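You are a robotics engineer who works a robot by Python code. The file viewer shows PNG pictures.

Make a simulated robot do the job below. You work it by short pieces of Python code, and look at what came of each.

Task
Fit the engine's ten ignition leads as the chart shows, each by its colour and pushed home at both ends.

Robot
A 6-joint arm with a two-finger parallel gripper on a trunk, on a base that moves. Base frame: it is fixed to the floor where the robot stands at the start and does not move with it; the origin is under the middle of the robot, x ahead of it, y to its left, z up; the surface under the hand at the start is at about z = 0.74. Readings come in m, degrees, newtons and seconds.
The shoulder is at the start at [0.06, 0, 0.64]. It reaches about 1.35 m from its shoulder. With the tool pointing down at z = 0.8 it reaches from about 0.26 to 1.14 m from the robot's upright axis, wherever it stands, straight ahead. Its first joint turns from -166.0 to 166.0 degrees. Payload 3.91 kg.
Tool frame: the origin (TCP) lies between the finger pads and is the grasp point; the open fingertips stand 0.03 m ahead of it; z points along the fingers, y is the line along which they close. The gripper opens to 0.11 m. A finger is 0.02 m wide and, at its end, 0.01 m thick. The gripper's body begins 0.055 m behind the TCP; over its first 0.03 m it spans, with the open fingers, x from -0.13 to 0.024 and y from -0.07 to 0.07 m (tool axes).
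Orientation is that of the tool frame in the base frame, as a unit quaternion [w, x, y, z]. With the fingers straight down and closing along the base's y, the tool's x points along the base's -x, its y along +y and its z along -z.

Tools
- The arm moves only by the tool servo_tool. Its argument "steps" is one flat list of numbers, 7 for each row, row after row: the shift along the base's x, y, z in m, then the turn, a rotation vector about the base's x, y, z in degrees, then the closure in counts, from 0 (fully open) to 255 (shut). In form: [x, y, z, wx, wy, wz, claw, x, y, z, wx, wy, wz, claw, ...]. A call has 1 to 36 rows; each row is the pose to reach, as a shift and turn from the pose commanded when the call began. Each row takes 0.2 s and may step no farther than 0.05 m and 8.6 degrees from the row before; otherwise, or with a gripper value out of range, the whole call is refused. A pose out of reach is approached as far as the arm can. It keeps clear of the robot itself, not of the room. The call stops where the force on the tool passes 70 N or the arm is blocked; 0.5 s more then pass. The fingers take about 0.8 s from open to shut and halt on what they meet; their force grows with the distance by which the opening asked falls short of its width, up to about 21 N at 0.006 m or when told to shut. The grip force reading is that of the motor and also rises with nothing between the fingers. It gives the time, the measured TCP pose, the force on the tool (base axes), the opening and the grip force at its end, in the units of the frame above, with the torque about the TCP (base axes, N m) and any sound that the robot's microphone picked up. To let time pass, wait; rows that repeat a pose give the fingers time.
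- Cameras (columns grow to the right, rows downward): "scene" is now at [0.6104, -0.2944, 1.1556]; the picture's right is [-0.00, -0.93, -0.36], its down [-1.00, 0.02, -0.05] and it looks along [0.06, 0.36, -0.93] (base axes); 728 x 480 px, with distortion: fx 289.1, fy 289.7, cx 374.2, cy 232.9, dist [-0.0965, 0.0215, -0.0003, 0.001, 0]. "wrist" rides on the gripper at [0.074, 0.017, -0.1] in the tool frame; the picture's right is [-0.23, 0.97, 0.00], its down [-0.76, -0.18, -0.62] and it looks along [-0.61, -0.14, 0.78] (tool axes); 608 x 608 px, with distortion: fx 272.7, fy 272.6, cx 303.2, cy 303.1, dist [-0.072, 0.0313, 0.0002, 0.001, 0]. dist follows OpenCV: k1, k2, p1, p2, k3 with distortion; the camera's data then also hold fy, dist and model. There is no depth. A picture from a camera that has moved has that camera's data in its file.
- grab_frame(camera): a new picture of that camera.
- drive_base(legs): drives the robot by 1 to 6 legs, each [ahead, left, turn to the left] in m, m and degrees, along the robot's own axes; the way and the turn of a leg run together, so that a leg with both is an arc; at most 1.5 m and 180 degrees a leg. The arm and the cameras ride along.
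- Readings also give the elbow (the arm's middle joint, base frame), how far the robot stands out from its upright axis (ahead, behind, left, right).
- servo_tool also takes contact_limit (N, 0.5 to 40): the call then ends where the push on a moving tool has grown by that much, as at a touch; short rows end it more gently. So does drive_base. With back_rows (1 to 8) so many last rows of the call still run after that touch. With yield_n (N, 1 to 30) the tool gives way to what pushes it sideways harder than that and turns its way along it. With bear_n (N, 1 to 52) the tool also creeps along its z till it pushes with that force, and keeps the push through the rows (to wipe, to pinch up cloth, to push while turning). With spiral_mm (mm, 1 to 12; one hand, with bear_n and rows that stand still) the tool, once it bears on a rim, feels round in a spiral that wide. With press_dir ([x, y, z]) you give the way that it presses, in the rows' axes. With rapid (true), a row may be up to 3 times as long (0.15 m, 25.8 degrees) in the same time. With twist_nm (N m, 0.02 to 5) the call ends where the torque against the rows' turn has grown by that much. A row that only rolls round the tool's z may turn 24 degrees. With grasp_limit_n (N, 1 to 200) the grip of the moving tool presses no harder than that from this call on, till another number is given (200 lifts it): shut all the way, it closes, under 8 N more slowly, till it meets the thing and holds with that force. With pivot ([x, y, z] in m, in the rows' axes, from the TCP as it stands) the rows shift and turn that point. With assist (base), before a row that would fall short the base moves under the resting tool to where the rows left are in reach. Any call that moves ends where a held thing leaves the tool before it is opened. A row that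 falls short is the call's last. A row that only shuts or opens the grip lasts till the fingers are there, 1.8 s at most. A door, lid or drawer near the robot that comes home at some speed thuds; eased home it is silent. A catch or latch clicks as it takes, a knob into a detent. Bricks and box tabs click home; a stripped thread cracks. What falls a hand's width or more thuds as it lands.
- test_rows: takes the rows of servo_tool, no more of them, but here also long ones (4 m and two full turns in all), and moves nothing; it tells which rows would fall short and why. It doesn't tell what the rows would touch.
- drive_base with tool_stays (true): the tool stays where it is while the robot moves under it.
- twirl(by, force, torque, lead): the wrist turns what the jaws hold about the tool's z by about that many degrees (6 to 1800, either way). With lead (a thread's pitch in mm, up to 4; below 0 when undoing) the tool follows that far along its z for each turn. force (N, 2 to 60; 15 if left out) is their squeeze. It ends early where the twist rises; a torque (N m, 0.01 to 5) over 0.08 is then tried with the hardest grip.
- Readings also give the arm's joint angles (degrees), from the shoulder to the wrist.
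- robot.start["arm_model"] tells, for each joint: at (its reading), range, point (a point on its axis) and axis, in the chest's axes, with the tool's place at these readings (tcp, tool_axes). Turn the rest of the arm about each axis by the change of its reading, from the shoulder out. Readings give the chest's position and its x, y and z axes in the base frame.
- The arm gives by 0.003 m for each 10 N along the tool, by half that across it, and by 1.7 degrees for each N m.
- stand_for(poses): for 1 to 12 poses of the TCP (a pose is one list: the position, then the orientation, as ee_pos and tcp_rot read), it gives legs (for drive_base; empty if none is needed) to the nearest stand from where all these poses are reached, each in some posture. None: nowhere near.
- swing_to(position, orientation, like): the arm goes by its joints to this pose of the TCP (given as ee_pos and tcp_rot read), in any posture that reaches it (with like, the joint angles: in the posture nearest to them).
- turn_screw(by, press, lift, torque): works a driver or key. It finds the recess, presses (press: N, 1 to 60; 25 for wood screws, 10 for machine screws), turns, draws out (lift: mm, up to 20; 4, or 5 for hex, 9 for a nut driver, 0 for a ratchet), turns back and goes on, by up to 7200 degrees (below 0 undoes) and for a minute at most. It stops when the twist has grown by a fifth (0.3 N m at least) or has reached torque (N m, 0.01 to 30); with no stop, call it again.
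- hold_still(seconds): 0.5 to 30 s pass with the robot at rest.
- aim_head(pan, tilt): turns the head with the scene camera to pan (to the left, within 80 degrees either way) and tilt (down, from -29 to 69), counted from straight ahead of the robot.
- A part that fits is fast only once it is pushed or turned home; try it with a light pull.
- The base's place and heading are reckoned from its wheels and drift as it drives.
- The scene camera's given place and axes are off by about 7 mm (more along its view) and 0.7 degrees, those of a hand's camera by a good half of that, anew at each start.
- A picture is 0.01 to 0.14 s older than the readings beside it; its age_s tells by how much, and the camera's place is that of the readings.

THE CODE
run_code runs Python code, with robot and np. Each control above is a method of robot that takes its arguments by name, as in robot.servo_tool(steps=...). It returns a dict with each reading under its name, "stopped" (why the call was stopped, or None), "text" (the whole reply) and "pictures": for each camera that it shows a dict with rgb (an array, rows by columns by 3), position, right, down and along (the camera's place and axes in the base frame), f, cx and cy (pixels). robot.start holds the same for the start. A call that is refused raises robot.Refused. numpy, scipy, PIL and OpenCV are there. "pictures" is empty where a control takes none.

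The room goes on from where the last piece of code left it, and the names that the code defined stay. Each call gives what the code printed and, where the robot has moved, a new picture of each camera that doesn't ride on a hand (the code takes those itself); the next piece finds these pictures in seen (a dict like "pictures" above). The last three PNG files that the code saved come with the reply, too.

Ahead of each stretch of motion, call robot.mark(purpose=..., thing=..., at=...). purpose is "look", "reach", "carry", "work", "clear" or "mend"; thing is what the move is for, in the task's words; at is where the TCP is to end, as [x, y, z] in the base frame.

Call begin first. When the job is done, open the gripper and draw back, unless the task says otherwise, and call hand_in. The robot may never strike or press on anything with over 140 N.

Request:
begin()

```text
The code runs in /workdir/runs/start0.
t: 0.0
ee_pos: [0.4953, -0.329, 1.1167]
tcp_rot: [0.0, 0.0, 1.0, 0.001]
ft_force: [-0.2, 0.9, 0.3]
ft_torque: [0.02, 0.0, 0.03]
gripper_width: 0.1099
grip_force: 0.1
joint angles: [37.2, -4.4, 0.0, 90.0, 0.1, 94.3, -37.2]
elbow: [0.0595, 0.0003, 1.2333]
robot x, y, heading: [-0.0007, -0.0014, -0.0]
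stands out: [0.626, 0.305, 0.305, 0.399]
chest position: [0.0613, -0.0011, 0.6392]
chest axes: [[1.0, 0.0, -0.0023], [0.0, 1.0, 0.001], [0.0023, -0.001, 1.0]]
head pan, tilt: [20.9, -3.3]
at 0 s; pictures: scene
```

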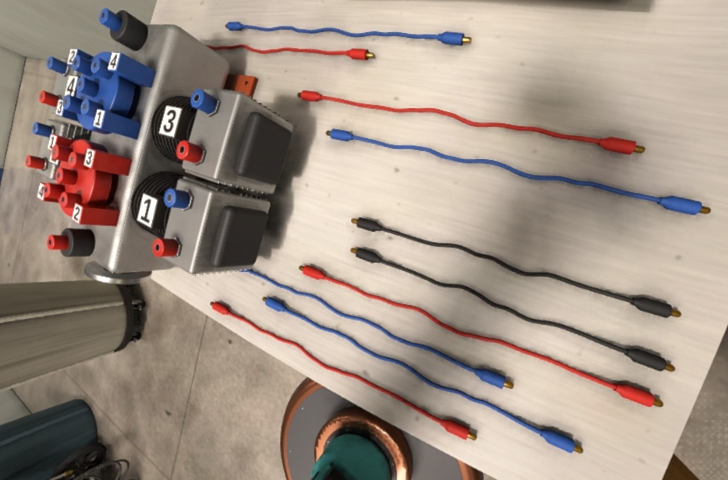

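```python
import json, pprint
s=robot.start
for k,v in s.items():
    if k not in('pictures',):
        print(k, ':', v)
for k,v in s['pictures'].items():
    print(k,{a:(b if a!='rgb' else b.shape) for a,b in v.items()})
from PIL import Image
r=robot.grab_frame(camera='wrist')
print(r['text'])
for k,v in r['pictures'].items():
    print(k,{a:(b if a!='rgb' else b.shape) for a,b in v.items()})
Image.fromarray(r['pictures']['wrist']['rgb']).save('w0.png')
r2=robot.grab_frame(camera='scene')
im=Image.fromarray(r2['pictures']['scene']['rgb'])
im.resize((728*2,480*2),Image.LANCZOS).save('s0.png')
```

```text
stopped : None
text : t: 0.0
ee_pos: [0.4953, -0.329, 1.1167]
tcp_rot: [0.0, 0.0, 1.0, 0.001]
ft_force: [-0.2, 0.9, 0.3]
ft_torque: [0.02, 0.0, 0.03]
gripper_width: 0.1099
grip_force: 0.1
joint angles: [37.2, -4.4, 0.0, 90.0, 0.1, 94.3, -37.2]
elbow: [0.0595, 0.0003, 1.2333]
robot x, y, heading: [-0.0007, -0.0014, -0.0]
stands out: [0.626, 0.305, 0.305, 0.399]
chest position: [0.0613, -0.0011, 0.6392]
chest axes: [[1.0, 0.0, -0.0023], [0.0, 1.0, 0.001], [0.0023, -0.001, 1.0]]
head pan, tilt: [20.9, -3.3]
t : 0.0
ee_pos : [0.4953, -0.329, 1.1167]
tcp_rot : [0.0, 0.0, 1.0, 0.001]
ft_force : [-0.2, 0.9, 0.3]
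ft_torque : [0.02, 0.0, 0.03]
gripper_width : 0.1099
grip_force : 0.1
joint angles : [37.2, -4.4, 0.0, 90.0, 0.1, 94.3, -37.2]
elbow : [0.0595, 0.0003, 1.2333]
robot x, y, heading : [-0.0007, -0.0014, -0.0]
stands out : [0.626, 0.305, 0.305, 0.399]
chest position : [0.0613, -0.0011, 0.6392]
chest axes : [[1.0, 0.0, -0.0023], [0.0, 1.0, 0.001], [0.0023, -0.001, 1.0]]
head pan, tilt : [20.9, -3.3]
arm_model : {'at': [37.19, -4.44, 0.0, 90.02, 0.06, 94.35, -37.18], 'range': [[-164.0, 164.0], [-84.0, 118.0], [0.0, 0.0], [2.0, 147.0], [-164.0, 164.0], [-115.0, 115.0], [-172.0, 172.0]], 'point': [[-0.0011, 0.0005, -0.1493], [-0.0015, 0.0006, 0.0007], [-0.0128, 0.0092, 0.1779], [-0.0027, 0.0011, 0.5953], [0.1334, -0.1022, 0.6553], [0.4289, -0.3264, 0.6849], [0.4292, -0.3265, 0.6149]], 'axis': [[0.0023, -0.001, -1.0], [0.6045, 0.7966, 0.0006], [0.0, 0.0, 0.0], [0.6045, 0.7966, 0.0006], [0.794, -0.6026, 0.0796], [0.6044, 0.7966, 0.0016], [0.004, -0.001, -1.0]], 'slides': [False, False, False, False, False, False, False], 'tcp': [0.4297, -0.3266, 0.4799], 'tool_axes': [[-1.0, 0.0001, -0.004], [0.0001, 1.0, -0.001], [0.004, -0.001, -1.0]]}
scene {'position': array([ 0.6104, -0.2944,  1.1556]), 'right': array([-3.000e-04, -9.337e-01, -3.581e-01]), 'down': array([-0.9984,  0.0204, -0.0524]), 'along': array([ 0.0563,  0.3575, -0.9322]), 'f': 289.1, 'cx': 374.2, 'cy': 232.9, 'fy': 289.7, 'dist': array([-0.0965,  0.0215, -0.0003,  0.001 ,  0.    ]), 'model': 'radial', 'age_s': 0.029, 'rgb': (480, 728, 3)}
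wrist {'position': array([ 0.422 , -0.3129,  1.2152]), 'right': array([2.261e-01, 9.741e-01, 2.000e-04]), 'down': array([ 0.7624, -0.1771,  0.6225]), 'along': array([ 0.6064, -0.1406, -0.7827]), 'f': 272.7, 'cx': 303.2, 'cy': 303.1, 'fy': 272.6, 'dist': array([-0.072 ,  0.0313,  0.0002,  0.001 ,  0.    ]), 'model': 'radial', 'age_s': 0.05, 'rgb': (608, 608, 3)}
taken
wrist {'position': array([ 0.422 , -0.3129,  1.2152]), 'right': array([2.261e-01, 9.741e-01, 2.000e-04]), 'down': array([ 0.7624, -0.1771,  0.6225]), 'along': array([ 0.6064, -0.1406, -0.7827]), 'f': 272.7, 'cx': 303.2, 'cy': 303.1, 'fy': 272.6, 'dist': array([-0.072 ,  0.0313,  0.0002,  0.001 ,  0.    ]), 'model': 'radial', 'age_s': 0.05, 'rgb': (608, 608, 3)}
at 0 s; pictures: w0.png, s0.png
```

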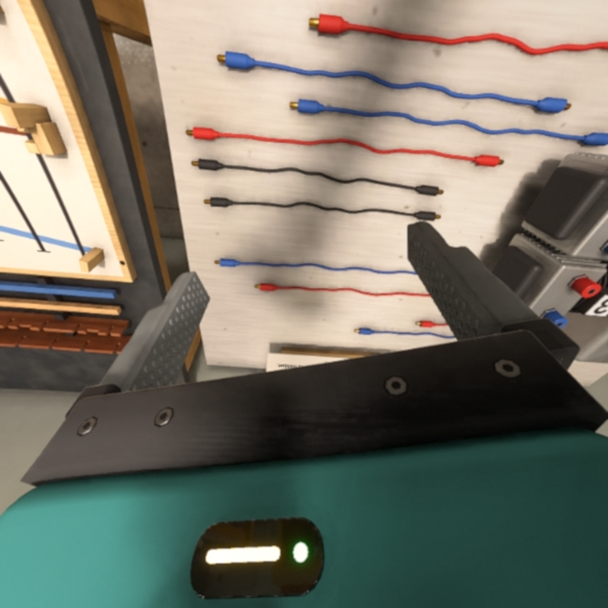

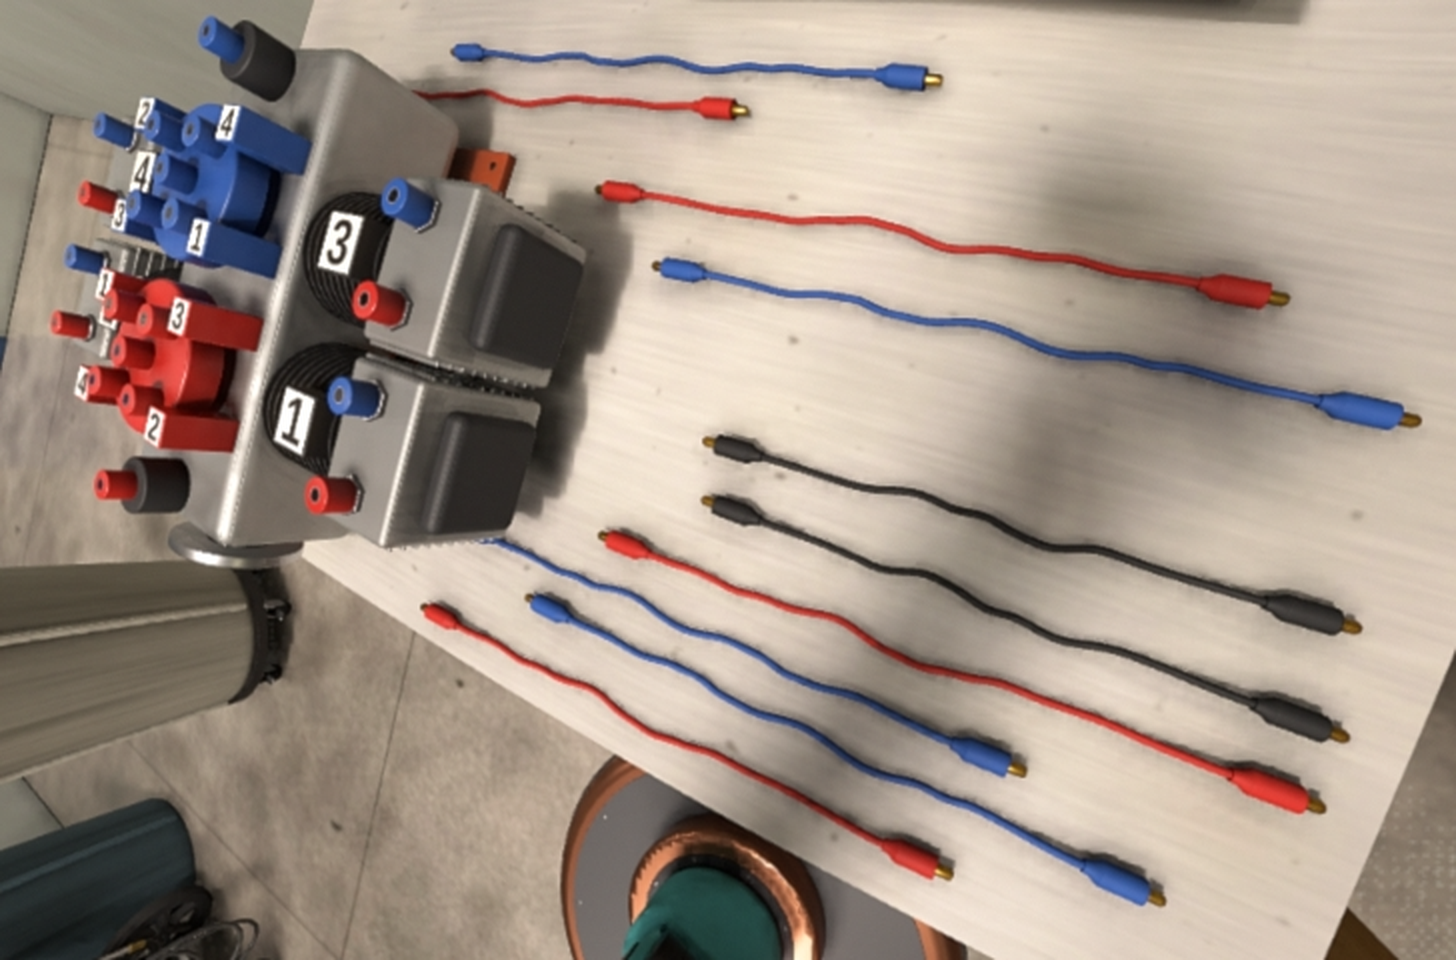

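```python
import cv2
from scipy.spatial.transform import Rotation as Rot
def camK(c): return np.array([[c['f'],0,c['cx']],[0,c['fy'],c['cy']],[0,0,1.]])
def camR(c):
    M=np.array([c['right'],c['down'],c['along']],float).T
    u,_,vt=np.linalg.svd(M); return u@vt
def ray(c,uv):
    p=cv2.undistortPointsIter(np.array(uv,float).reshape(-1,1,2),camK(c),np.array(c['dist'],float),None,None,(3,50,1e-9)).reshape(-1,2)
    d=np.c_[p,np.ones(len(p))]@camR(c).T
    d/=np.linalg.norm(d,axis=1,keepdims=True)
    return d if np.ndim(uv)>1 else d[0]
def onz(c,uv,z):
    d=ray(c,uv); o=np.array(c['position'])
    if d.ndim==1: return o+d*(z-o[2])/d[2]
    return o+d*((z-o[2])/d[:,2])[:,None]
def proj(c,P):
    P=np.array(P,float); Q=(P.reshape(-1,3)-c['position'])@camR(c)
    uv,_=cv2.projectPoints(Q,np.zeros(3),np.zeros(3),camK(c),np.array(c['dist'],float))
    uv=uv.reshape(-1,2)
    return uv if P.ndim>1 else uv[0]
def save(c,name,box=None,k=2):
    im=Image.fromarray(c['rgb'])
    if box: im=im.crop(box)
    im.resize((int(im.width*k),int(im.height*k)),Image.LANCZOS).save(name)
S0=r2['pictures']['scene']; W0=r['pictures']['wrist']
robot.mark(purpose='look',thing='chart',at=[0.4953,-0.329,1.1167])
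r=robot.aim_head(pan=10,tilt=-29)
print(r['text'])
S1=robot.grab_frame(camera='scene')['pictures']['scene']
print({a:b for a,b in S1.items() if a!='rgb'})
save(S1,'s1.png')
```

```text
t: 1.3
ee_pos: [0.4953, -0.329, 1.1166]
tcp_rot: [-0.001, 0.0, 1.0, 0.001]
ft_force: [0.7, 0.8, 0.3]
ft_torque: [0.03, 0.02, -0.02]
gripper_width: 0.1099
grip_force: 0.0
joint angles: [37.2, -4.4, 0.0, 90.0, 0.1, 94.4, -37.2]
elbow: [0.0595, 0.0003, 1.2333]
robot x, y, heading: [-0.0007, -0.0014, -0.0]
stands out: [0.658, 0.305, 0.305, 0.399]
chest position: [0.0613, -0.0011, 0.6392]
chest axes: [[1.0, 0.0, -0.0023], [0.0, 1.0, 0.001], [0.0023, -0.001, 1.0]]
head pan, tilt: [10.0, -28.7]
{'position': array([ 0.649 , -0.3162,  1.1726]), 'right': array([-4.000e-04, -9.846e-01, -1.749e-01]), 'down': array([-0.8777,  0.0842, -0.4717]), 'along': array([ 0.4792,  0.1533, -0.8642]), 'f': 289.1, 'cx': 374.2, 'cy': 232.9, 'fy': 289.7, 'dist': array([-0.0965,  0.0215, -0.0003,  0.001 ,  0.    ]), 'model': 'radial', 'age_s': 0.029}
at 1 s; pictures: scene, s1.png
```

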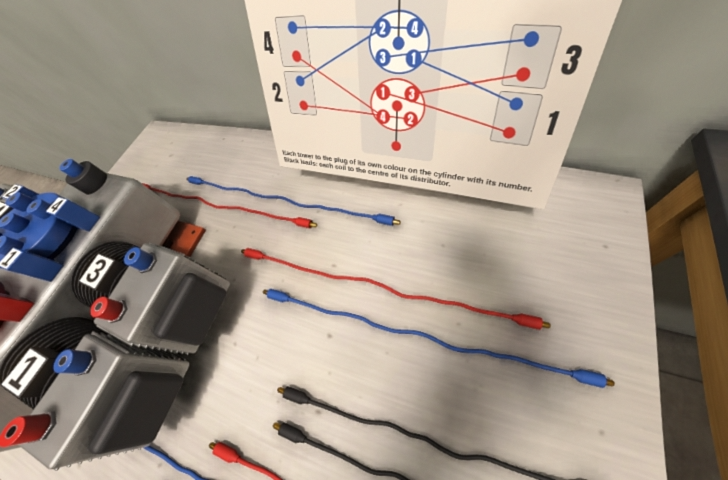

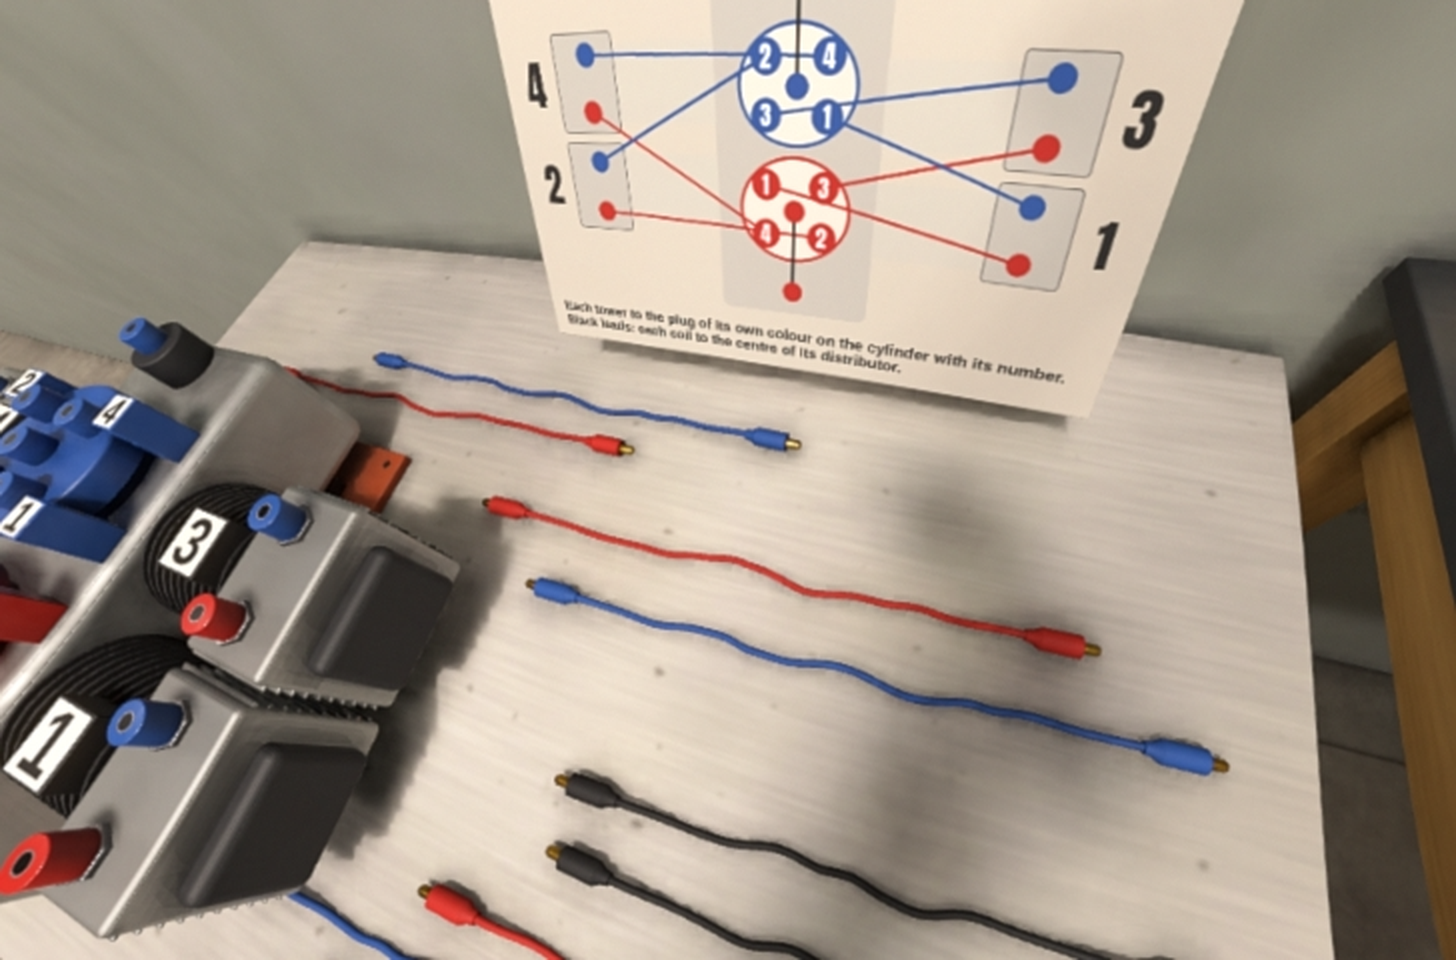

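```python
np.set_printoptions(precision=4,suppress=True,linewidth=160)
def tri(obs):
    A=np.zeros((3,3));b=np.zeros(3)
    for c,uv in obs:
        d=ray(c,uv);M=np.eye(3)-np.outer(d,d);A+=M;b+=M@c['position']
    P=np.linalg.solve(A,b)
    return P,[np.round(proj(c,P)-np.array(uv),1) for c,uv in obs]
h=lambda u,v:(u/2-0.25,v/2-0.25)
print('b3',tri([(S0,h(393,196)),(S1,h(262,513))]))
print('r3',tri([(S0,h(364,300)),(S1,h(197,613)),(W0,(593,290))]))
print('b1',tri([(S0,h(341,395)),(S1,h(126,722))]))
print('r1',tri([(S0,h(316,495)),(S1,h(22,862))]))
print('coilB',tri([(S0,h(208,33)),(S1,h(132,330))]))
print('tB4',tri([(S0,h(191,130)),(S1,h(66,411))]))
print('pin',tri([(S0,h(1288,298)),(S1,h(1099,650)),(W0,(255,286))]))
print('pin',tri([(S0,h(1420,420)),(S1,h(1227,765)),(W0,(215,262))]))
print('pin',tri([(S0,h(704,441)),(S1,h(555,780)),(W0,(441,216))]))
ends=[((452,51),(942,80)),((400,95),(748,110)),((596,189),(1288,298)),((653,266),(1420,420)),((704,441),(1360,628)),((702,501),(1348,737)),((599,536),(1324,807)),((480,540),(1026,771)),((526,597),(1165,900)),((421,607),(952,873))]
for a,b in ends:
    A=onz(S0,h(*a),0.747);B=onz(S0,h(*b),0.747);print(A,B,np.linalg.norm(A-B))
save(S0,'a.png',(20,0,260,280),5)
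save(W0,'b.png',(150,0,608,380),3)
```

```text
b3 (array([ 0.752 , -0.0481,  0.9822]), [array([0.3, 0.1]), array([-0.3, -0.1])])
r3 (array([0.7197, 0.0303, 0.9335]), [array([5.4, 6.9]), array([ 6. , -1.2]), array([9.1, 6.4])])
b1 (array([ 0.659 , -0.0201,  0.9828]), [array([0.2, 0. ]), array([-0.3, -0. ])])
r1 (array([ 0.6115, -0.0046,  0.9834]), [array([ 0.3, -0. ]), array([-0.6,  0.1])])
coilB (array([0.8722, 0.0929, 1.0045]), [array([0.5, 0.1]), array([-0.4, -0.1])])
tB4 (array([0.8089, 0.0875, 1.01  ]), [array([-0., -0.]), array([0., 0.])])
pin (array([ 0.7259, -0.4881,  0.7361]), [array([-0.5,  4.9]), array([ 0.5, -3.2]), array([0.7, 0.6])])
pin (array([ 0.6484, -0.5461,  0.741 ]), [array([-0.3,  4.4]), array([-0.5, -3.3]), array([0.4, 0.5])])
pin (array([ 0.6473, -0.1088,  0.7565]), [array([2.5, 4.7]), array([ 3.4, -3.2]), array([4.9, 1.6])])
[1.0967 0.2111 0.747 ] [ 0.9132 -0.2882  0.747 ] 0.5319267406210042
[1.0688 0.2909 0.747 ] [ 0.9255 -0.1368  0.747 ] 0.4510802606250336
[0.8874 0.0097 0.747 ] [ 0.7289 -0.484   0.747 ] 0.5185415786951889
[ 0.805  -0.0514  0.747 ] [ 0.6527 -0.543   0.747 ] 0.5146278612608923
[ 0.6557 -0.1     0.747 ] [ 0.5351 -0.5106  0.747 ] 0.42792481816085176
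[ 0.6088 -0.0985  0.747 ] [ 0.4728 -0.5037  0.747 ] 0.42739475420581796
[ 0.5791 -0.0022  0.747 ] [ 0.4315 -0.4919  0.747 ] 0.5114196927078921
[0.5712 0.1336 0.747 ] [ 0.4333 -0.3302  0.747 ] 0.4838870843383102
[0.5221 0.0768 0.747 ] [ 0.3622 -0.4117  0.747 ] 0.5139935710867832
[0.5016 0.2137 0.747 ] [ 0.3563 -0.2848  0.747 ] 0.5192245825396866
at 1 s; pictures: a.png, b.png
```

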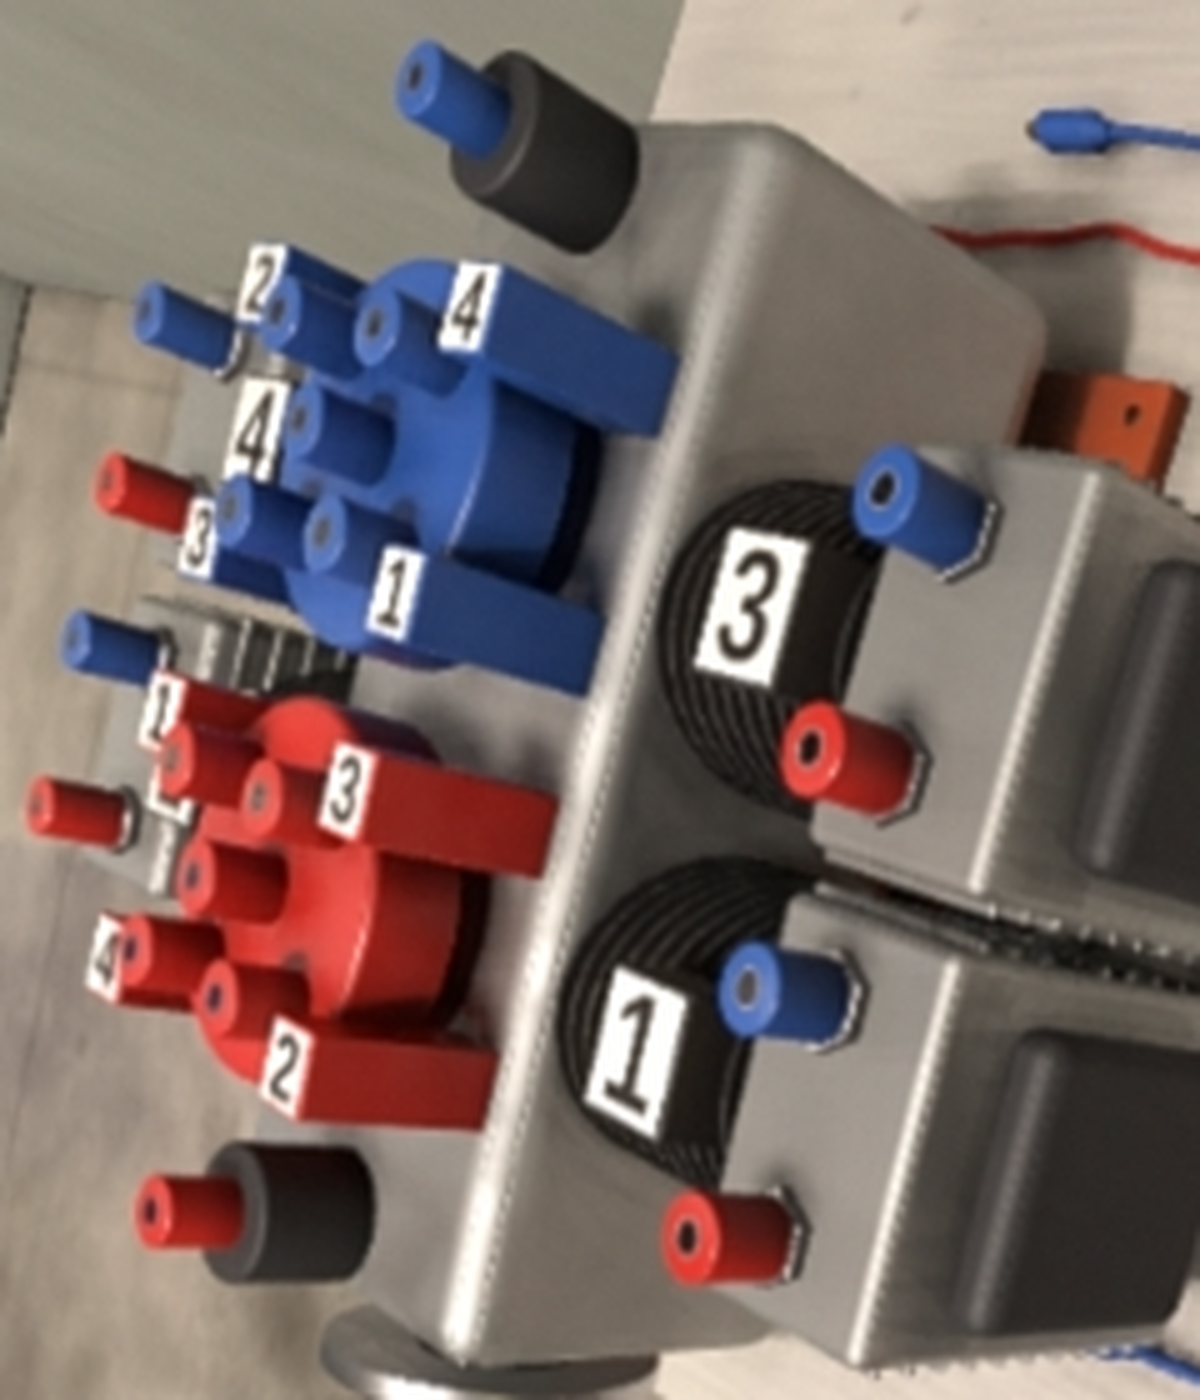

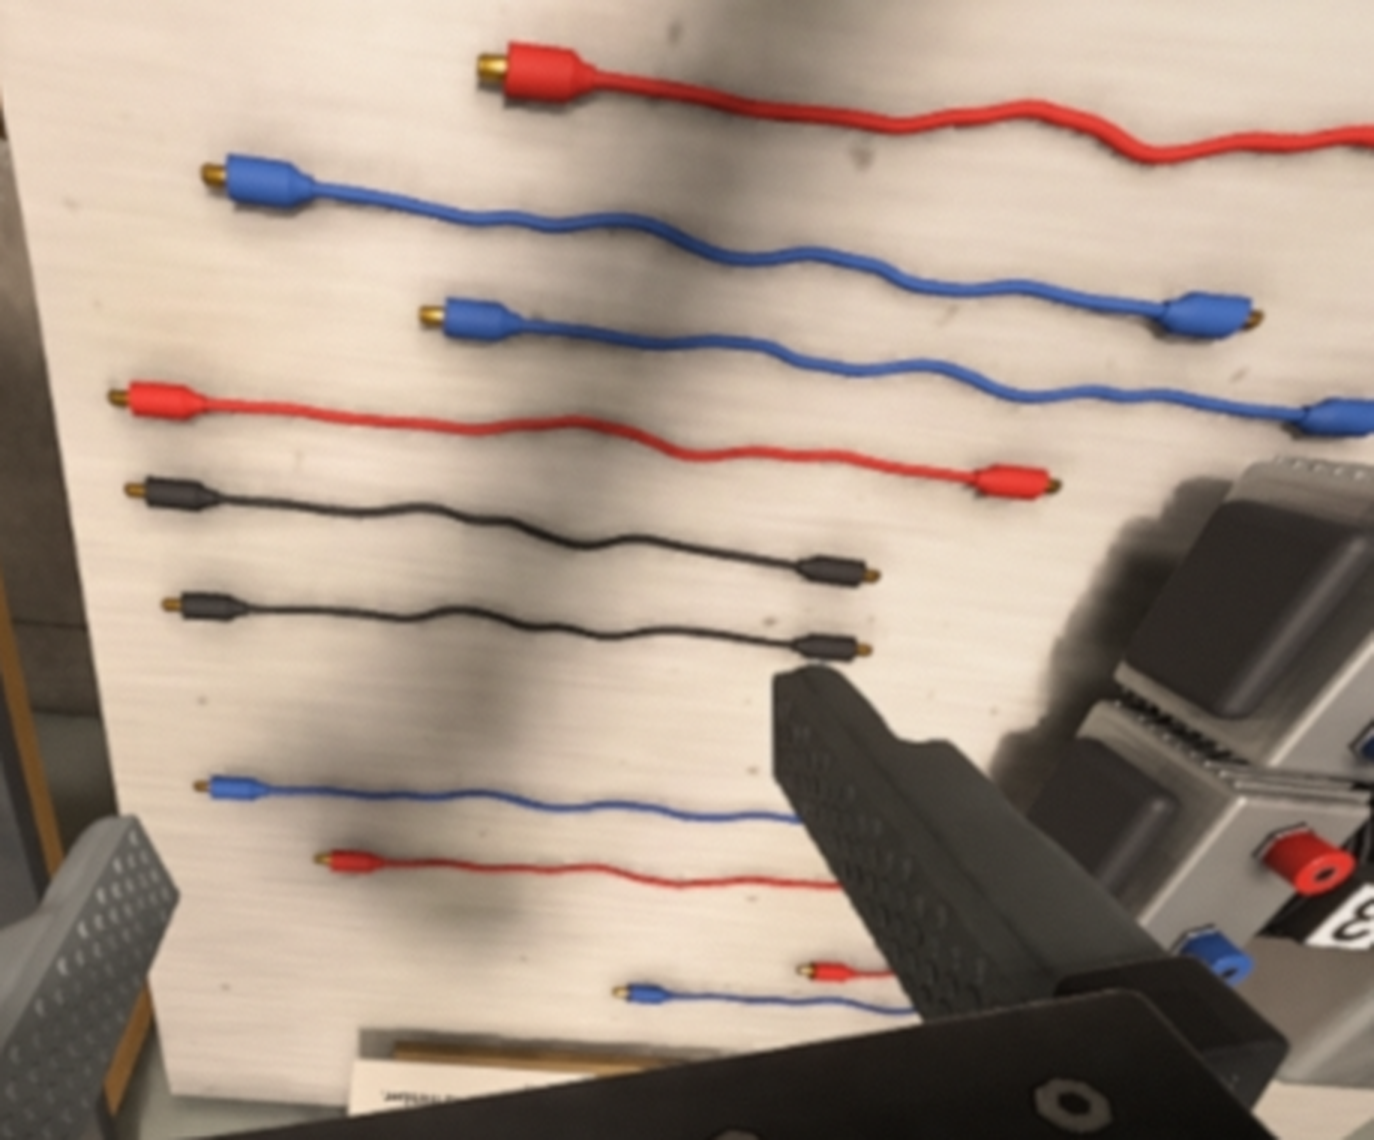

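```python
lib=r'''
import numpy as np, cv2, pickle, os
from PIL import Image, ImageDraw
from scipy.spatial.transform import Rotation as Rot, Slerp
from scipy.optimize import least_squares
def U(v): v=np.array(v,float); return v/np.linalg.norm(v)
def q2R(q): return Rot.from_quat([q[1],q[2],q[3],q[0]]).as_matrix()
def R2q(R): q=Rot.from_matrix(R).as_quat(); return [q[3],q[0],q[1],q[2]]
def rv(v): return Rot.from_rotvec(np.array(v,float)).as_matrix()
def lg(R): return Rot.from_matrix(R).as_rotvec()
Z=np.array([0,0,1.])
AM=robot.start['arm_model']; JI=[0,1,3,4,5,6]
JA=np.array([U(AM['axis'][i]) for i in JI]); JP=np.array([AM['point'][i] for i in JI]); J0=np.array([AM['at'][i] for i in JI])
JR=np.array([AM['range'][i] for i in JI])
def fk(q,st):
    Rc=np.array(st['chest axes']).T; pc=np.array(st['chest position'])
    R=Rc.copy(); t=pc.copy(); pts=[]; ax=[]
    for a,p,d in zip(JA,JP,np.radians(q-J0)):
        pts.append(R@p+t); ax.append(R@a)
        Rj=rv(a*d); t=t+R@(p-Rj@p); R=R@Rj
    return R@np.array(AM['tcp'])+t, R@np.array(AM['tool_axes']).T, np.array(pts), np.array(ax)
def ik(p,R,q0,st,n=60):
    q=np.array(q0,float)
    for i in range(n):
        P,Rr,pts,ax=fk(q,st); e=np.r_[p-P,0.3*lg(R@Rr.T)]
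        if np.linalg.norm(e)<1e-4: break
        J=np.r_[np.cross(ax,P-pts).T,0.3*ax.T]
        dq=np.degrees(np.linalg.solve(J.T@J+1e-5*np.eye(6),J.T@e))
        m=np.abs(dq).max()
        if m>15: dq*=15/m
        q=q+dq
    return q,np.linalg.norm(e)
def qof(st): return np.array(st['joint angles'])[JI]
def claw(w): return float(np.clip(255*(1-w/0.11),0,255))
'''
open('lib1.py','w').write(lib); exec(lib)
ST=r
print(fk(qof(ST),ST)[:2])
S1b=robot.grab_frame(camera='scene')['pictures']['scene']
print({a:b for a,b in S1b.items() if a!='rgb'})
g=lambda c:cv2.cvtColor(c['rgb'],cv2.COLOR_RGB2GRAY).astype(np.float32)
print(cv2.phaseCorrelate(g(S1),g(S1b)), cv2.phaseCorrelate(g(S0),g(robot.start['pictures']['scene'])))
for a,b in [((1288,298),(1099,650)),((1420,420),(1227,765)),((704,441),(555,780)),((942,80),(802,444)),((748,110),(634,450))]:
    print(tri([(S0,h(*a)),(S1,h(*b))]))
print(list(r.keys()))
```

```text
(array([ 0.4923, -0.3283,  1.1176]), array([[-1.    , -0.0001,  0.0011],
       [-0.0001,  1.    ,  0.0013],
       [-0.0011,  0.0013, -1.    ]]))
{'position': array([ 0.649 , -0.3162,  1.1726]), 'right': array([-0.0004, -0.9846, -0.1749]), 'down': array([-0.8777,  0.0842, -0.4717]), 'along': array([ 0.4792,  0.1533, -0.8642]), 'f': 289.1, 'cx': 374.2, 'cy': 232.9, 'fy': 289.7, 'dist': array([-0.0965,  0.0215, -0.0003,  0.001 ,  0.    ]), 'model': 'radial', 'age_s': 0.029}
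((0.499220406456061, -0.005354217928299931), 0.993808196154587) ((0.5024028728803387, 0.0015074869993441098), 0.9873401415091865)
(array([ 0.71  , -0.4563,  0.8098]), [array([1.6, 0.5]), array([-1.3, -0.5])])
(array([ 0.6461, -0.511 ,  0.8025]), [array([2.4, 0.8]), array([-1.9, -0.8])])
(array([ 0.6445, -0.1476,  0.8445]), [array([1. , 0.2]), array([-1. , -0.3])])
(array([ 0.863 , -0.2903,  0.8139]), [array([1. , 0.3]), array([-0.8, -0.3])])
(array([ 0.8609, -0.1697,  0.8303]), [array([0.5, 0.2]), array([-0.5, -0.2])])
['stopped', 'text', 't', 'ee_pos', 'tcp_rot', 'ft_force', 'ft_torque', 'gripper_width', 'grip_force', 'joint angles', 'elbow', 'robot x, y, heading', 'stands out', 'chest position', 'chest axes', 'head pan, tilt', 'pictures']
at 1 s; pictures: none, as the robot has not moved
```

```python
def tiles(items,name,r=14,k=8,cols=6):
    # items: (cam,(u,v),label) ; draws a cross at (u,v)
    n=len(items); rows=(n+cols-1)//cols; W=2*r*k
    out=Image.new('RGB',(cols*W,rows*W))
    for i,(c,uv,lab) in enumerate(items):
        M=np.array([[1/k,0,uv[0]-r],[0,1/k,uv[1]-r]])
        t=cv2.warpAffine(c['rgb'],M,(W,W),flags=cv2.INTER_CUBIC|cv2.WARP_INVERSE_MAP)
        t=Image.fromarray(t); d=ImageDraw.Draw(t)
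        for a,b in [((W/2-12,W/2),(W/2-4,W/2)),((W/2+4,W/2),(W/2+12,W/2)),((W/2,W/2-12),(W/2,W/2-4)),((W/2,W/2+4),(W/2,W/2+12))]: d.line([a,b],fill=(0,255,0))
        d.text((3,3),lab,fill=(255,255,0)); d.rectangle([0,0,W-1,W-1],outline=(0,0,0))
        out.paste(t,((i%cols)*W,(i//cols)*W))
    out.save(name)
def brass(c):
    hsv=cv2.cvtColor(c['rgb'],cv2.COLOR_RGB2HSV)
    m=(hsv[...,0]>=13)&(hsv[...,0]<=32)&(hsv[...,1]>110)&(hsv[...,2]>40)
    n,l,s,ce=cv2.connectedComponentsWithStats(m.astype(np.uint8))
    return [(np.round(ce[i],1),s[i,4]) for i in range(1,n) if 4<=s[i,4]<400]
for c in (S0,S1,W0): print([(tuple(a),b) for a,b in brass(c)]);print()
```

```text
[((np.float64(466.9), np.float64(39.8)), np.int32(34)), ((np.float64(369.5), np.float64(55.0)), np.int32(33)), ((np.float64(327.5), np.float64(132.5)), np.int32(8)), ((np.float64(639.2), np.float64(149.1)), np.int32(55)), ((np.float64(705.0), np.float64(209.9)), np.int32(46)), ((np.float64(354.5), np.float64(220.5)), np.int32(22)), ((np.float64(353.7), np.float64(250.1)), np.int32(26)), ((np.float64(300.8), np.float64(267.3)), np.int32(10)), ((np.float64(263.8), np.float64(298.2)), np.int32(6)), ((np.float64(675.0), np.float64(312.9)), np.int32(56)), ((np.float64(669.0), np.float64(367.0)), np.int32(56)), ((np.float64(508.7), np.float64(384.2)), np.int32(45)), ((np.float64(658.0), np.float64(402.6)), np.int32(48)), ((np.float64(351.9), np.float64(423.4)), np.int32(14)), ((np.float64(471.7), np.float64(435.6)), np.int32(46)), ((np.float64(578.5), np.float64(448.9)), np.int32(45)), ((np.float64(68.3), np.float64(472.4)), np.int32(31))]

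[((np.float64(397.2), np.float64(220.3)), np.int32(6)), ((np.float64(312.8), np.float64(224.3)), np.int32(27)), ((np.float64(396.6), np.float64(223.1)), np.int32(7)), ((np.float64(264.5), np.float64(291.0)), np.int32(6)), ((np.float64(545.8), np.float64(324.8)), np.int32(37)), ((np.float64(610.3), np.float64(382.7)), np.int32(33)), ((np.float64(280.9), np.float64(389.8)), np.int32(30)), ((np.float64(276.8), np.float64(425.7)), np.int32(42)), ((np.float64(211.5), np.float64(445.0)), np.int32(21))]

[((np.float64(21.5), np.float64(1.6)), np.int32(17)), ((np.float64(0.7), np.float64(10.2)), np.int32(12)), ((np.float64(313.1), np.float64(22.3)), np.int32(78)), ((np.float64(220.3), np.float64(58.1)), np.int32(45)), ((np.float64(53.1), np.float64(71.7)), np.int32(9)), ((np.float64(65.9), np.float64(101.0)), np.int32(20)), ((np.float64(292.8), np.float64(104.9)), np.int32(39)), ((np.float64(568.1), np.float64(106.1)), np.int32(14)), ((np.float64(188.7), np.float64(132.2)), np.int32(26)), ((np.float64(195.0), np.float64(163.0)), np.int32(29)), ((np.float64(501.0), np.float64(161.8)), np.int32(8)), ((np.float64(439.7), np.float64(191.6)), np.int32(17)), ((np.float64(207.3), np.float64(201.3)), np.int32(22)), ((np.float64(436.9), np.float64(216.1)), np.int32(14)), ((np.float64(92.7), np.float64(258.0)), np.int32(285)), ((np.float64(216.0), np.float64(261.5)), np.int32(6)), ((np.float64(2.0), np.float64(272.8)), np.int32(8)), ((np.float64(44.3), np.float64(272.6)), np.int32(21)), ((np.float64(52.6), np.float64(276.7)), np.int32(112)), ((np.float64(67.4), np.float64(274.5)), np.int32(29)), ((np.float64(87.0), np.float64(276.0)), np.int32(7)), ((np.float64(101.4), np.float64(277.3)), np.int32(19)), ((np.float64(114.5), np.float64(278.4)), np.int32(11)), ((np.float64(91.0), np.float64(280.0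)), np.int32(5)), ((np.float64(114.9), np.float64(281.4)), np.int32(10)), ((np.float64(121.5), np.float64(282.0)), np.int32(6)), ((np.float64(256.9), np.float64(285.8)), np.int32(11)), ((np.float64(419.4), np.float64(323.3)), np.int32(7)), ((np.float64(192.5), np.float64(350.8)), np.int32(305)), ((np.float64(315.2), np.float64(568.6)), np.int32(29)), ((np.float64(307.3), np.float64(576.1)), np.int32(15)), ((np.float64(312.0), np.float64(573.5)), np.int32(4)), ((np.float64(296.5), np.float64(575.6)), np.int32(8)), ((np.float64(311.4), np.float64(578.5)), np.int32(15))]
at 1 s; pictures: none, as the robot has not moved
```

```python
lib=r'''
OFF={'scene':np.zeros(6),'wrist':np.zeros(6)}
def kind(c): return 'wrist' if c['rgb'].shape[0]==608 else 'scene'
def cor(c,off=None):
    o=(off or OFF)[kind(c)]; R=camR(c); R2=R@rv(o[3:]); d=dict(c)
    d['position']=np.array(c['position'])+R@o[:3]; d['right'],d['down'],d['along']=R2.T
    return d
def ba(tracks,ztab0=0.74,zs=0.005,verbose=True):
    # tracks: {name:(height above table or None,[(cam,uv),...])}
    names=list(tracks); P0=[]
    for n in names:
        hz,ob=tracks[n]
        P0.append(onz(cor(ob[0][0]),ob[0][1],ztab0+hz) if hz is not None else tri([(cor(c),uv) for c,uv in ob])[0])
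    cams={}
    for i,n in enumerate(names):
        for c,uv in tracks[n][1]: cams.setdefault(id(c),[c,[],[]]); cams[id(c)][1].append(i); cams[id(c)][2].append(uv)
    sg=np.r_[.005,.005,.012,[np.radians(.6)]*3,.003,.003,.006,[np.radians(.35)]*3]
    def res(x):
        off={'scene':x[:6],'wrist':x[6:12]}; P=x[13:].reshape(-1,3); o=[x[:12]/sg,[(x[12]-ztab0)/zs]]
        for c,ii,uv in cams.values(): o.append(((proj(cor(c,off),P[ii])-np.array(uv))/0.6).ravel())
        o.append([(P[i,2]-x[12]-tracks[n][0])/0.001 for i,n in enumerate(names) if tracks[n][0] is not None])
        return np.concatenate(o)
    s=least_squares(res,np.r_[OFF['scene'],OFF['wrist'],ztab0,np.ravel(P0)],loss='soft_l1',f_scale=2,x_scale=0.01)
    x=s.x; OFF['scene']=x[:6]; OFF['wrist']=x[6:12]; P=dict(zip(names,x[13:].reshape(-1,3)))
    sd=np.sqrt(np.diag(np.linalg.pinv(s.jac.T@s.jac)))
    for k,j in(('scene',0),('wrist',6)): print(k,'mm',x[j:j+3]*1e3,'deg',np.degrees(x[j+3:j+6]),'sd',sd[j:j+3]*1e3,np.degrees(sd[j+3:j+6]))
    print('ztab',x[12],sd[12],'cost',s.cost)
    if verbose:
        for n in names: print(n,P[n],np.round([np.linalg.norm(proj(cor(c),P[n])-np.array(uv)) for c,uv in tracks[n][1]],1))
    return P,x[12]
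'''
open('lib2.py','w').write(lib); exec(lib)
TR={'p1':(.009,[(S0,(466.9,39.8)),(S1,(396.9,221.7)),(W0,(357.2,330.6))]),
'p2':(.009,[(S0,(369.8,55)),(S1,(312.8,224.3)),(W0,(418.8,323.3))]),
'p3':(.009,[(S0,(639.2,149.1)),(S1,(545.8,324.8)),(W0,(256.9,285.8))]),
'p4':(.009,[(S0,(705,209.9)),(S1,(610.3,382.7)),(W0,(216.6,261.5))]),
'p5':(.009,[(S0,(675,312.9)),(W0,(207.3,201.3))]),
'p6':(.009,[(S0,(669,367)),(W0,(195,163))]),
'p7':(.009,[(S0,(658,402.6)),(W0,(188.7,132.2))]),
'p8':(.009,[(S0,(508.7,384.2)),(W0,(292.8,104.9))]),
'p9':(.009,[(S0,(578.5,448.9)),(W0,(220.3,58.1))]),
'p10':(.009,[(S0,(471.7,435.6)),(W0,(313.1,22.3))]),
'q5':(.009,[(S0,(354.5,220.5)),(S1,(280.9,389.8)),(W0,(436.9,216.1))]),
'q6':(.009,[(S0,(353.7,250.1)),(S1,(276.8,425.7)),(W0,(439.7,191.6))]),
'q7':(.009,[(S0,(301.3,267.5)),(S1,(211.8,445.2)),(W0,(500.6,161.8))]),
'b3':(None,[(S0,h(393,196)),(S1,h(262,513))]),
'r3':(None,[(S0,h(364,300)),(S1,h(197,613))]),
'b1':(None,[(S0,h(341,395)),(S1,h(126,722)),(W0,(561.3,323.3))]),
'r1':(None,[(S0,h(316,495)),(S1,h(22,862)),(W0,(591.3,291))]),
'cB':(None,[(S0,h(208,33)),(S1,h(132,330))]),
'B4':(None,[(S0,h(191,130)),(S1,h(66,411))])}
P,ztab=ba(TR)
```

```text
scene mm [ 5.5245  6.0974 11.5197] deg [-0.8771 -0.0579  0.6818] sd [3.5199 1.8271 1.6848] [0.3064 0.2228 0.0787]
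wrist mm [ 4.1297 -7.9982 -1.5784] deg [-0.2778  0.3269 -0.1177] sd [3.3667 2.6737 2.3944] [0.2675 0.2348 0.1752]
ztab 0.7446890455404646 0.005557041563855661 cost 166.4592468556464
p1 [ 0.883  -0.2846  0.7539] [0.6 0.5 1.3]
p2 [ 0.8947 -0.1404  0.7537] [1.2 0.6 0.9]
p3 [ 0.7088 -0.47    0.7538] [0.2 0.2 0.3]
p4 [ 0.6365 -0.5271  0.7537] [0.4 0.5 0.2]
p5 [ 0.5253 -0.4962  0.7536] [0.2 0.4]
p6 [ 0.4656 -0.4899  0.7535] [0.3 0.5]
p7 [ 0.4249 -0.4798  0.7534] [0.3 0.3]
p8 [ 0.4279 -0.3233  0.7535] [0.2 0.2]
p9 [ 0.3585 -0.4021  0.7537] [0.2 0.2]
p10 [ 0.3536 -0.2794  0.7539] [0.4 0.3]
q5 [ 0.6386 -0.115   0.7535] [1.8 0.5 1.1]
q6 [ 0.5952 -0.1138  0.7537] [1.7 0.7 0.7]
q7 [ 0.5674 -0.0214  0.7543] [1.8 1.3 1.6]
b3 [ 0.765  -0.0135  0.9416] [0. 0.]
r3 [0.7127 0.0131 0.9368] [0.2 0.2]
b1 [ 0.6559 -0.0866  1.0115] [20.9  0.6  2.2]
r1 [ 0.6185 -0.0734  1.0118] [18.9  0.9  0.4]
cB [0.9055 0.1495 0.9642] [0. 0.]
B4 [0.8333 0.145  0.9713] [0.5 0.4]
at 1 s; pictures: none, as the robot has not moved
```

```python
TR['b1']=(None,TR['b1'][1][:2]);TR['r1']=(None,TR['r1'][1][:2])
TR['r3'][1].append((W0,(591.3,291)));TR['b3'][1].append((W0,(561.3,323.3)))
P,ztab=ba(TR)
c0=cor(S0)
for a,b in ends:
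    A=onz(c0,h(*a),ztab+.009);B=onz(c0,h(*b),ztab+.009);print(A,B,np.linalg.norm(A-B),np.degrees(np.arctan2(*(B-A)[1::-1])))
f5=lambda u,v:(20+u/5-.4,v/5-.4)
tw={'B4':(376,327),'B2':(276,315),'Bc':(298,422),'B3':(233,513),'B1':(322,533),'R1':(175,760),'R3':(259,799),'Rc':(192,880),'R4':(130,950),'R2':(214,997)}
zt=P['B4'][2]
for k,v in tw.items(): print(k,onz(c0,f5(*v),zt))
print('cR',onz(c0,f5(149,1211),P['cB'][2]))
for k,v in {'b4':(147,315),'r4':(106,484),'b2':(75,642),'r2':(38,806)}.items(): print(k,onz(c0,f5(*v),P['r3'][2]))
print('table',[onz(c0,h(*v),ztab) for v in [(320,0),(305,545),(950,915),(1325,955),(1455,655)]])
c1=cor(S1)
print('table',[onz(c1,h(*v),ztab) for v in [(308,242),(1283,358),(1335,955),(602,345),(1065,425)]])
def ortho(c,name,z,x0,x1,y0,y1,res=0.001):
    xs=np.arange(x1,x0,-res);ys=np.arange(y1,y0,-res)
    X,Y=np.meshgrid(xs,ys,indexing='ij'); Pp=np.c_[X.ravel(),Y.ravel(),np.full(X.size,z)]
    uv=proj(c,Pp).astype(np.float32); uv[(Pp-c['position'])@c['along']<0.02]=-10
    uv=uv.reshape(*X.shape,2); im=cv2.remap(c['rgb'],uv[...,0],uv[...,1],cv2.INTER_CUBIC)
    Image.fromarray(im).save(name)
ortho(c0,'a.png',ztab+.005,0.25,1.15,-0.65,0.45)
```

```text
scene mm [ 4.3518  4.8172 15.9244] deg [-0.3366  0.8883  0.6955] sd [3.0231 1.6902 1.3697] [0.2726 0.1582 0.0704]
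wrist mm [ 2.3711 -0.7838  4.3005] deg [ 0.1434 -0.0526  0.3526] sd [2.8494 1.9966 1.8688] [0.2561 0.189  0.1464]
ztab 0.7404062088026153 0.004655103544462542 cost 8.69020136379509
p1 [ 0.8904 -0.2903  0.7494] [0.1 0.2 0.3]
p2 [ 0.9019 -0.1464  0.7494] [0.1 0.2 0.1]
p3 [ 0.7141 -0.4764  0.7494] [0.1 0.1 0.1]
p4 [ 0.6408 -0.5338  0.7494] [0.1 0.2 0.1]
p5 [ 0.5288 -0.5013  0.7496] [0.2 0.3]
p6 [ 0.4689 -0.4944  0.7495] [0.1 0.2]
p7 [ 0.4281 -0.4839  0.7493] [0.1 0.2]
p8 [ 0.433  -0.3264  0.7493] [0.1 0.2]
p9 [ 0.3623 -0.4052  0.7492] [0.1 0.1]
p10 [ 0.3587 -0.2817  0.7493] [0.1 0.1]
q5 [ 0.6464 -0.1199  0.7493] [0.3 0.1 0.6]
q6 [ 0.603  -0.1183  0.7494] [0.4 0.2 0.1]
q7 [ 0.5762 -0.0263  0.7496] [0.  0.2 0.2]
b3 [0.7851 0.0131 0.9142] [0.6 0.6 0.4]
r3 [0.7247 0.0305 0.916 ] [0.5 0.3 0.1]
b1 [0.6689 0.0491 0.916 ] [0.2 0.1]
r1 [0.6093 0.076  0.9131] [0.2 0.1]
cB [0.9386 0.1882 0.9386] [0.3 0.3]
B4 [0.8595 0.1837 0.9459] [0.2 0.2]
[1.0573 0.1649 0.7494] [ 0.8891 -0.2954  0.7494] 0.4900659149434849 -110.06856143902951
[1.0313 0.2379 0.7494] [ 0.9004 -0.1531  0.7494] 0.41228821213465094 -108.50210519688629
[ 0.8648 -0.0161  0.7494] [ 0.7141 -0.4811  0.7494] 0.4887975969959896 -107.96141367014309
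[ 0.7878 -0.0716  0.7494] [ 0.6408 -0.5378  0.7494] 0.4887910480816918 -107.50716969014549
[ 0.6472 -0.115   0.7494] [ 0.5279 -0.5059  0.7494] 0.4086829639764124 -106.9706627785318
[ 0.6029 -0.1129  0.7494] [ 0.4678 -0.4989  0.7494] 0.40890907108889607 -109.27822667460778
[ 0.5757 -0.0222  0.7494] [ 0.428  -0.4872  0.7494] 0.48789025761494315 -107.62334234956889
[0.5697 0.1042 0.7494] [ 0.4323 -0.331   0.7494] 0.45645381235872556 -107.52618784693782
[0.5228 0.0524 0.7494] [ 0.3622 -0.4091  0.7494] 0.48860207352825774 -109.18889156657313
[0.5052 0.1796 0.7494] [ 0.3589 -0.2868  0.7494] 0.4887549871909121 -107.41318022944333
B4 [0.8593 0.1842 0.9459]
B2 [0.8791 0.2412 0.9459]
Bc [0.8419 0.2232 0.9459]
B3 [0.8227 0.2577 0.9459]
B1 [0.8048 0.2043 0.9459]
R1 [0.7524 0.2829 0.9459]
R3 [0.7331 0.2293 0.9459]
Rc [0.7145 0.2671 0.9459]
R4 [0.6975 0.3047 0.9459]
R2 [0.6788 0.2492 0.9459]
cR [0.6192 0.3055 0.9386]
b4 [0.9475 0.4178 0.916 ]
r4 [0.889  0.4409 0.916 ]
b2 [0.8323 0.4573 0.916 ]
r2 [0.7735 0.4793 0.916 ]
table [array([1.2204, 0.4109, 0.7404]), array([0.5566, 0.376 , 0.7404]), array([ 0.3235, -0.2856,  0.7404]), array([ 0.3407, -0.4898,  0.7404]), array([ 0.5136, -0.5516,  0.7404])]
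table [array([1.3094, 0.3791, 0.7404]), array([ 0.9314, -0.6983,  0.7404]), array([ 0.5473, -0.5637,  0.7404]), array([ 1.0316, -0.1057,  0.7404]), array([ 0.8883, -0.5064,  0.7404])]
at 1 s; pictures: a.png
```

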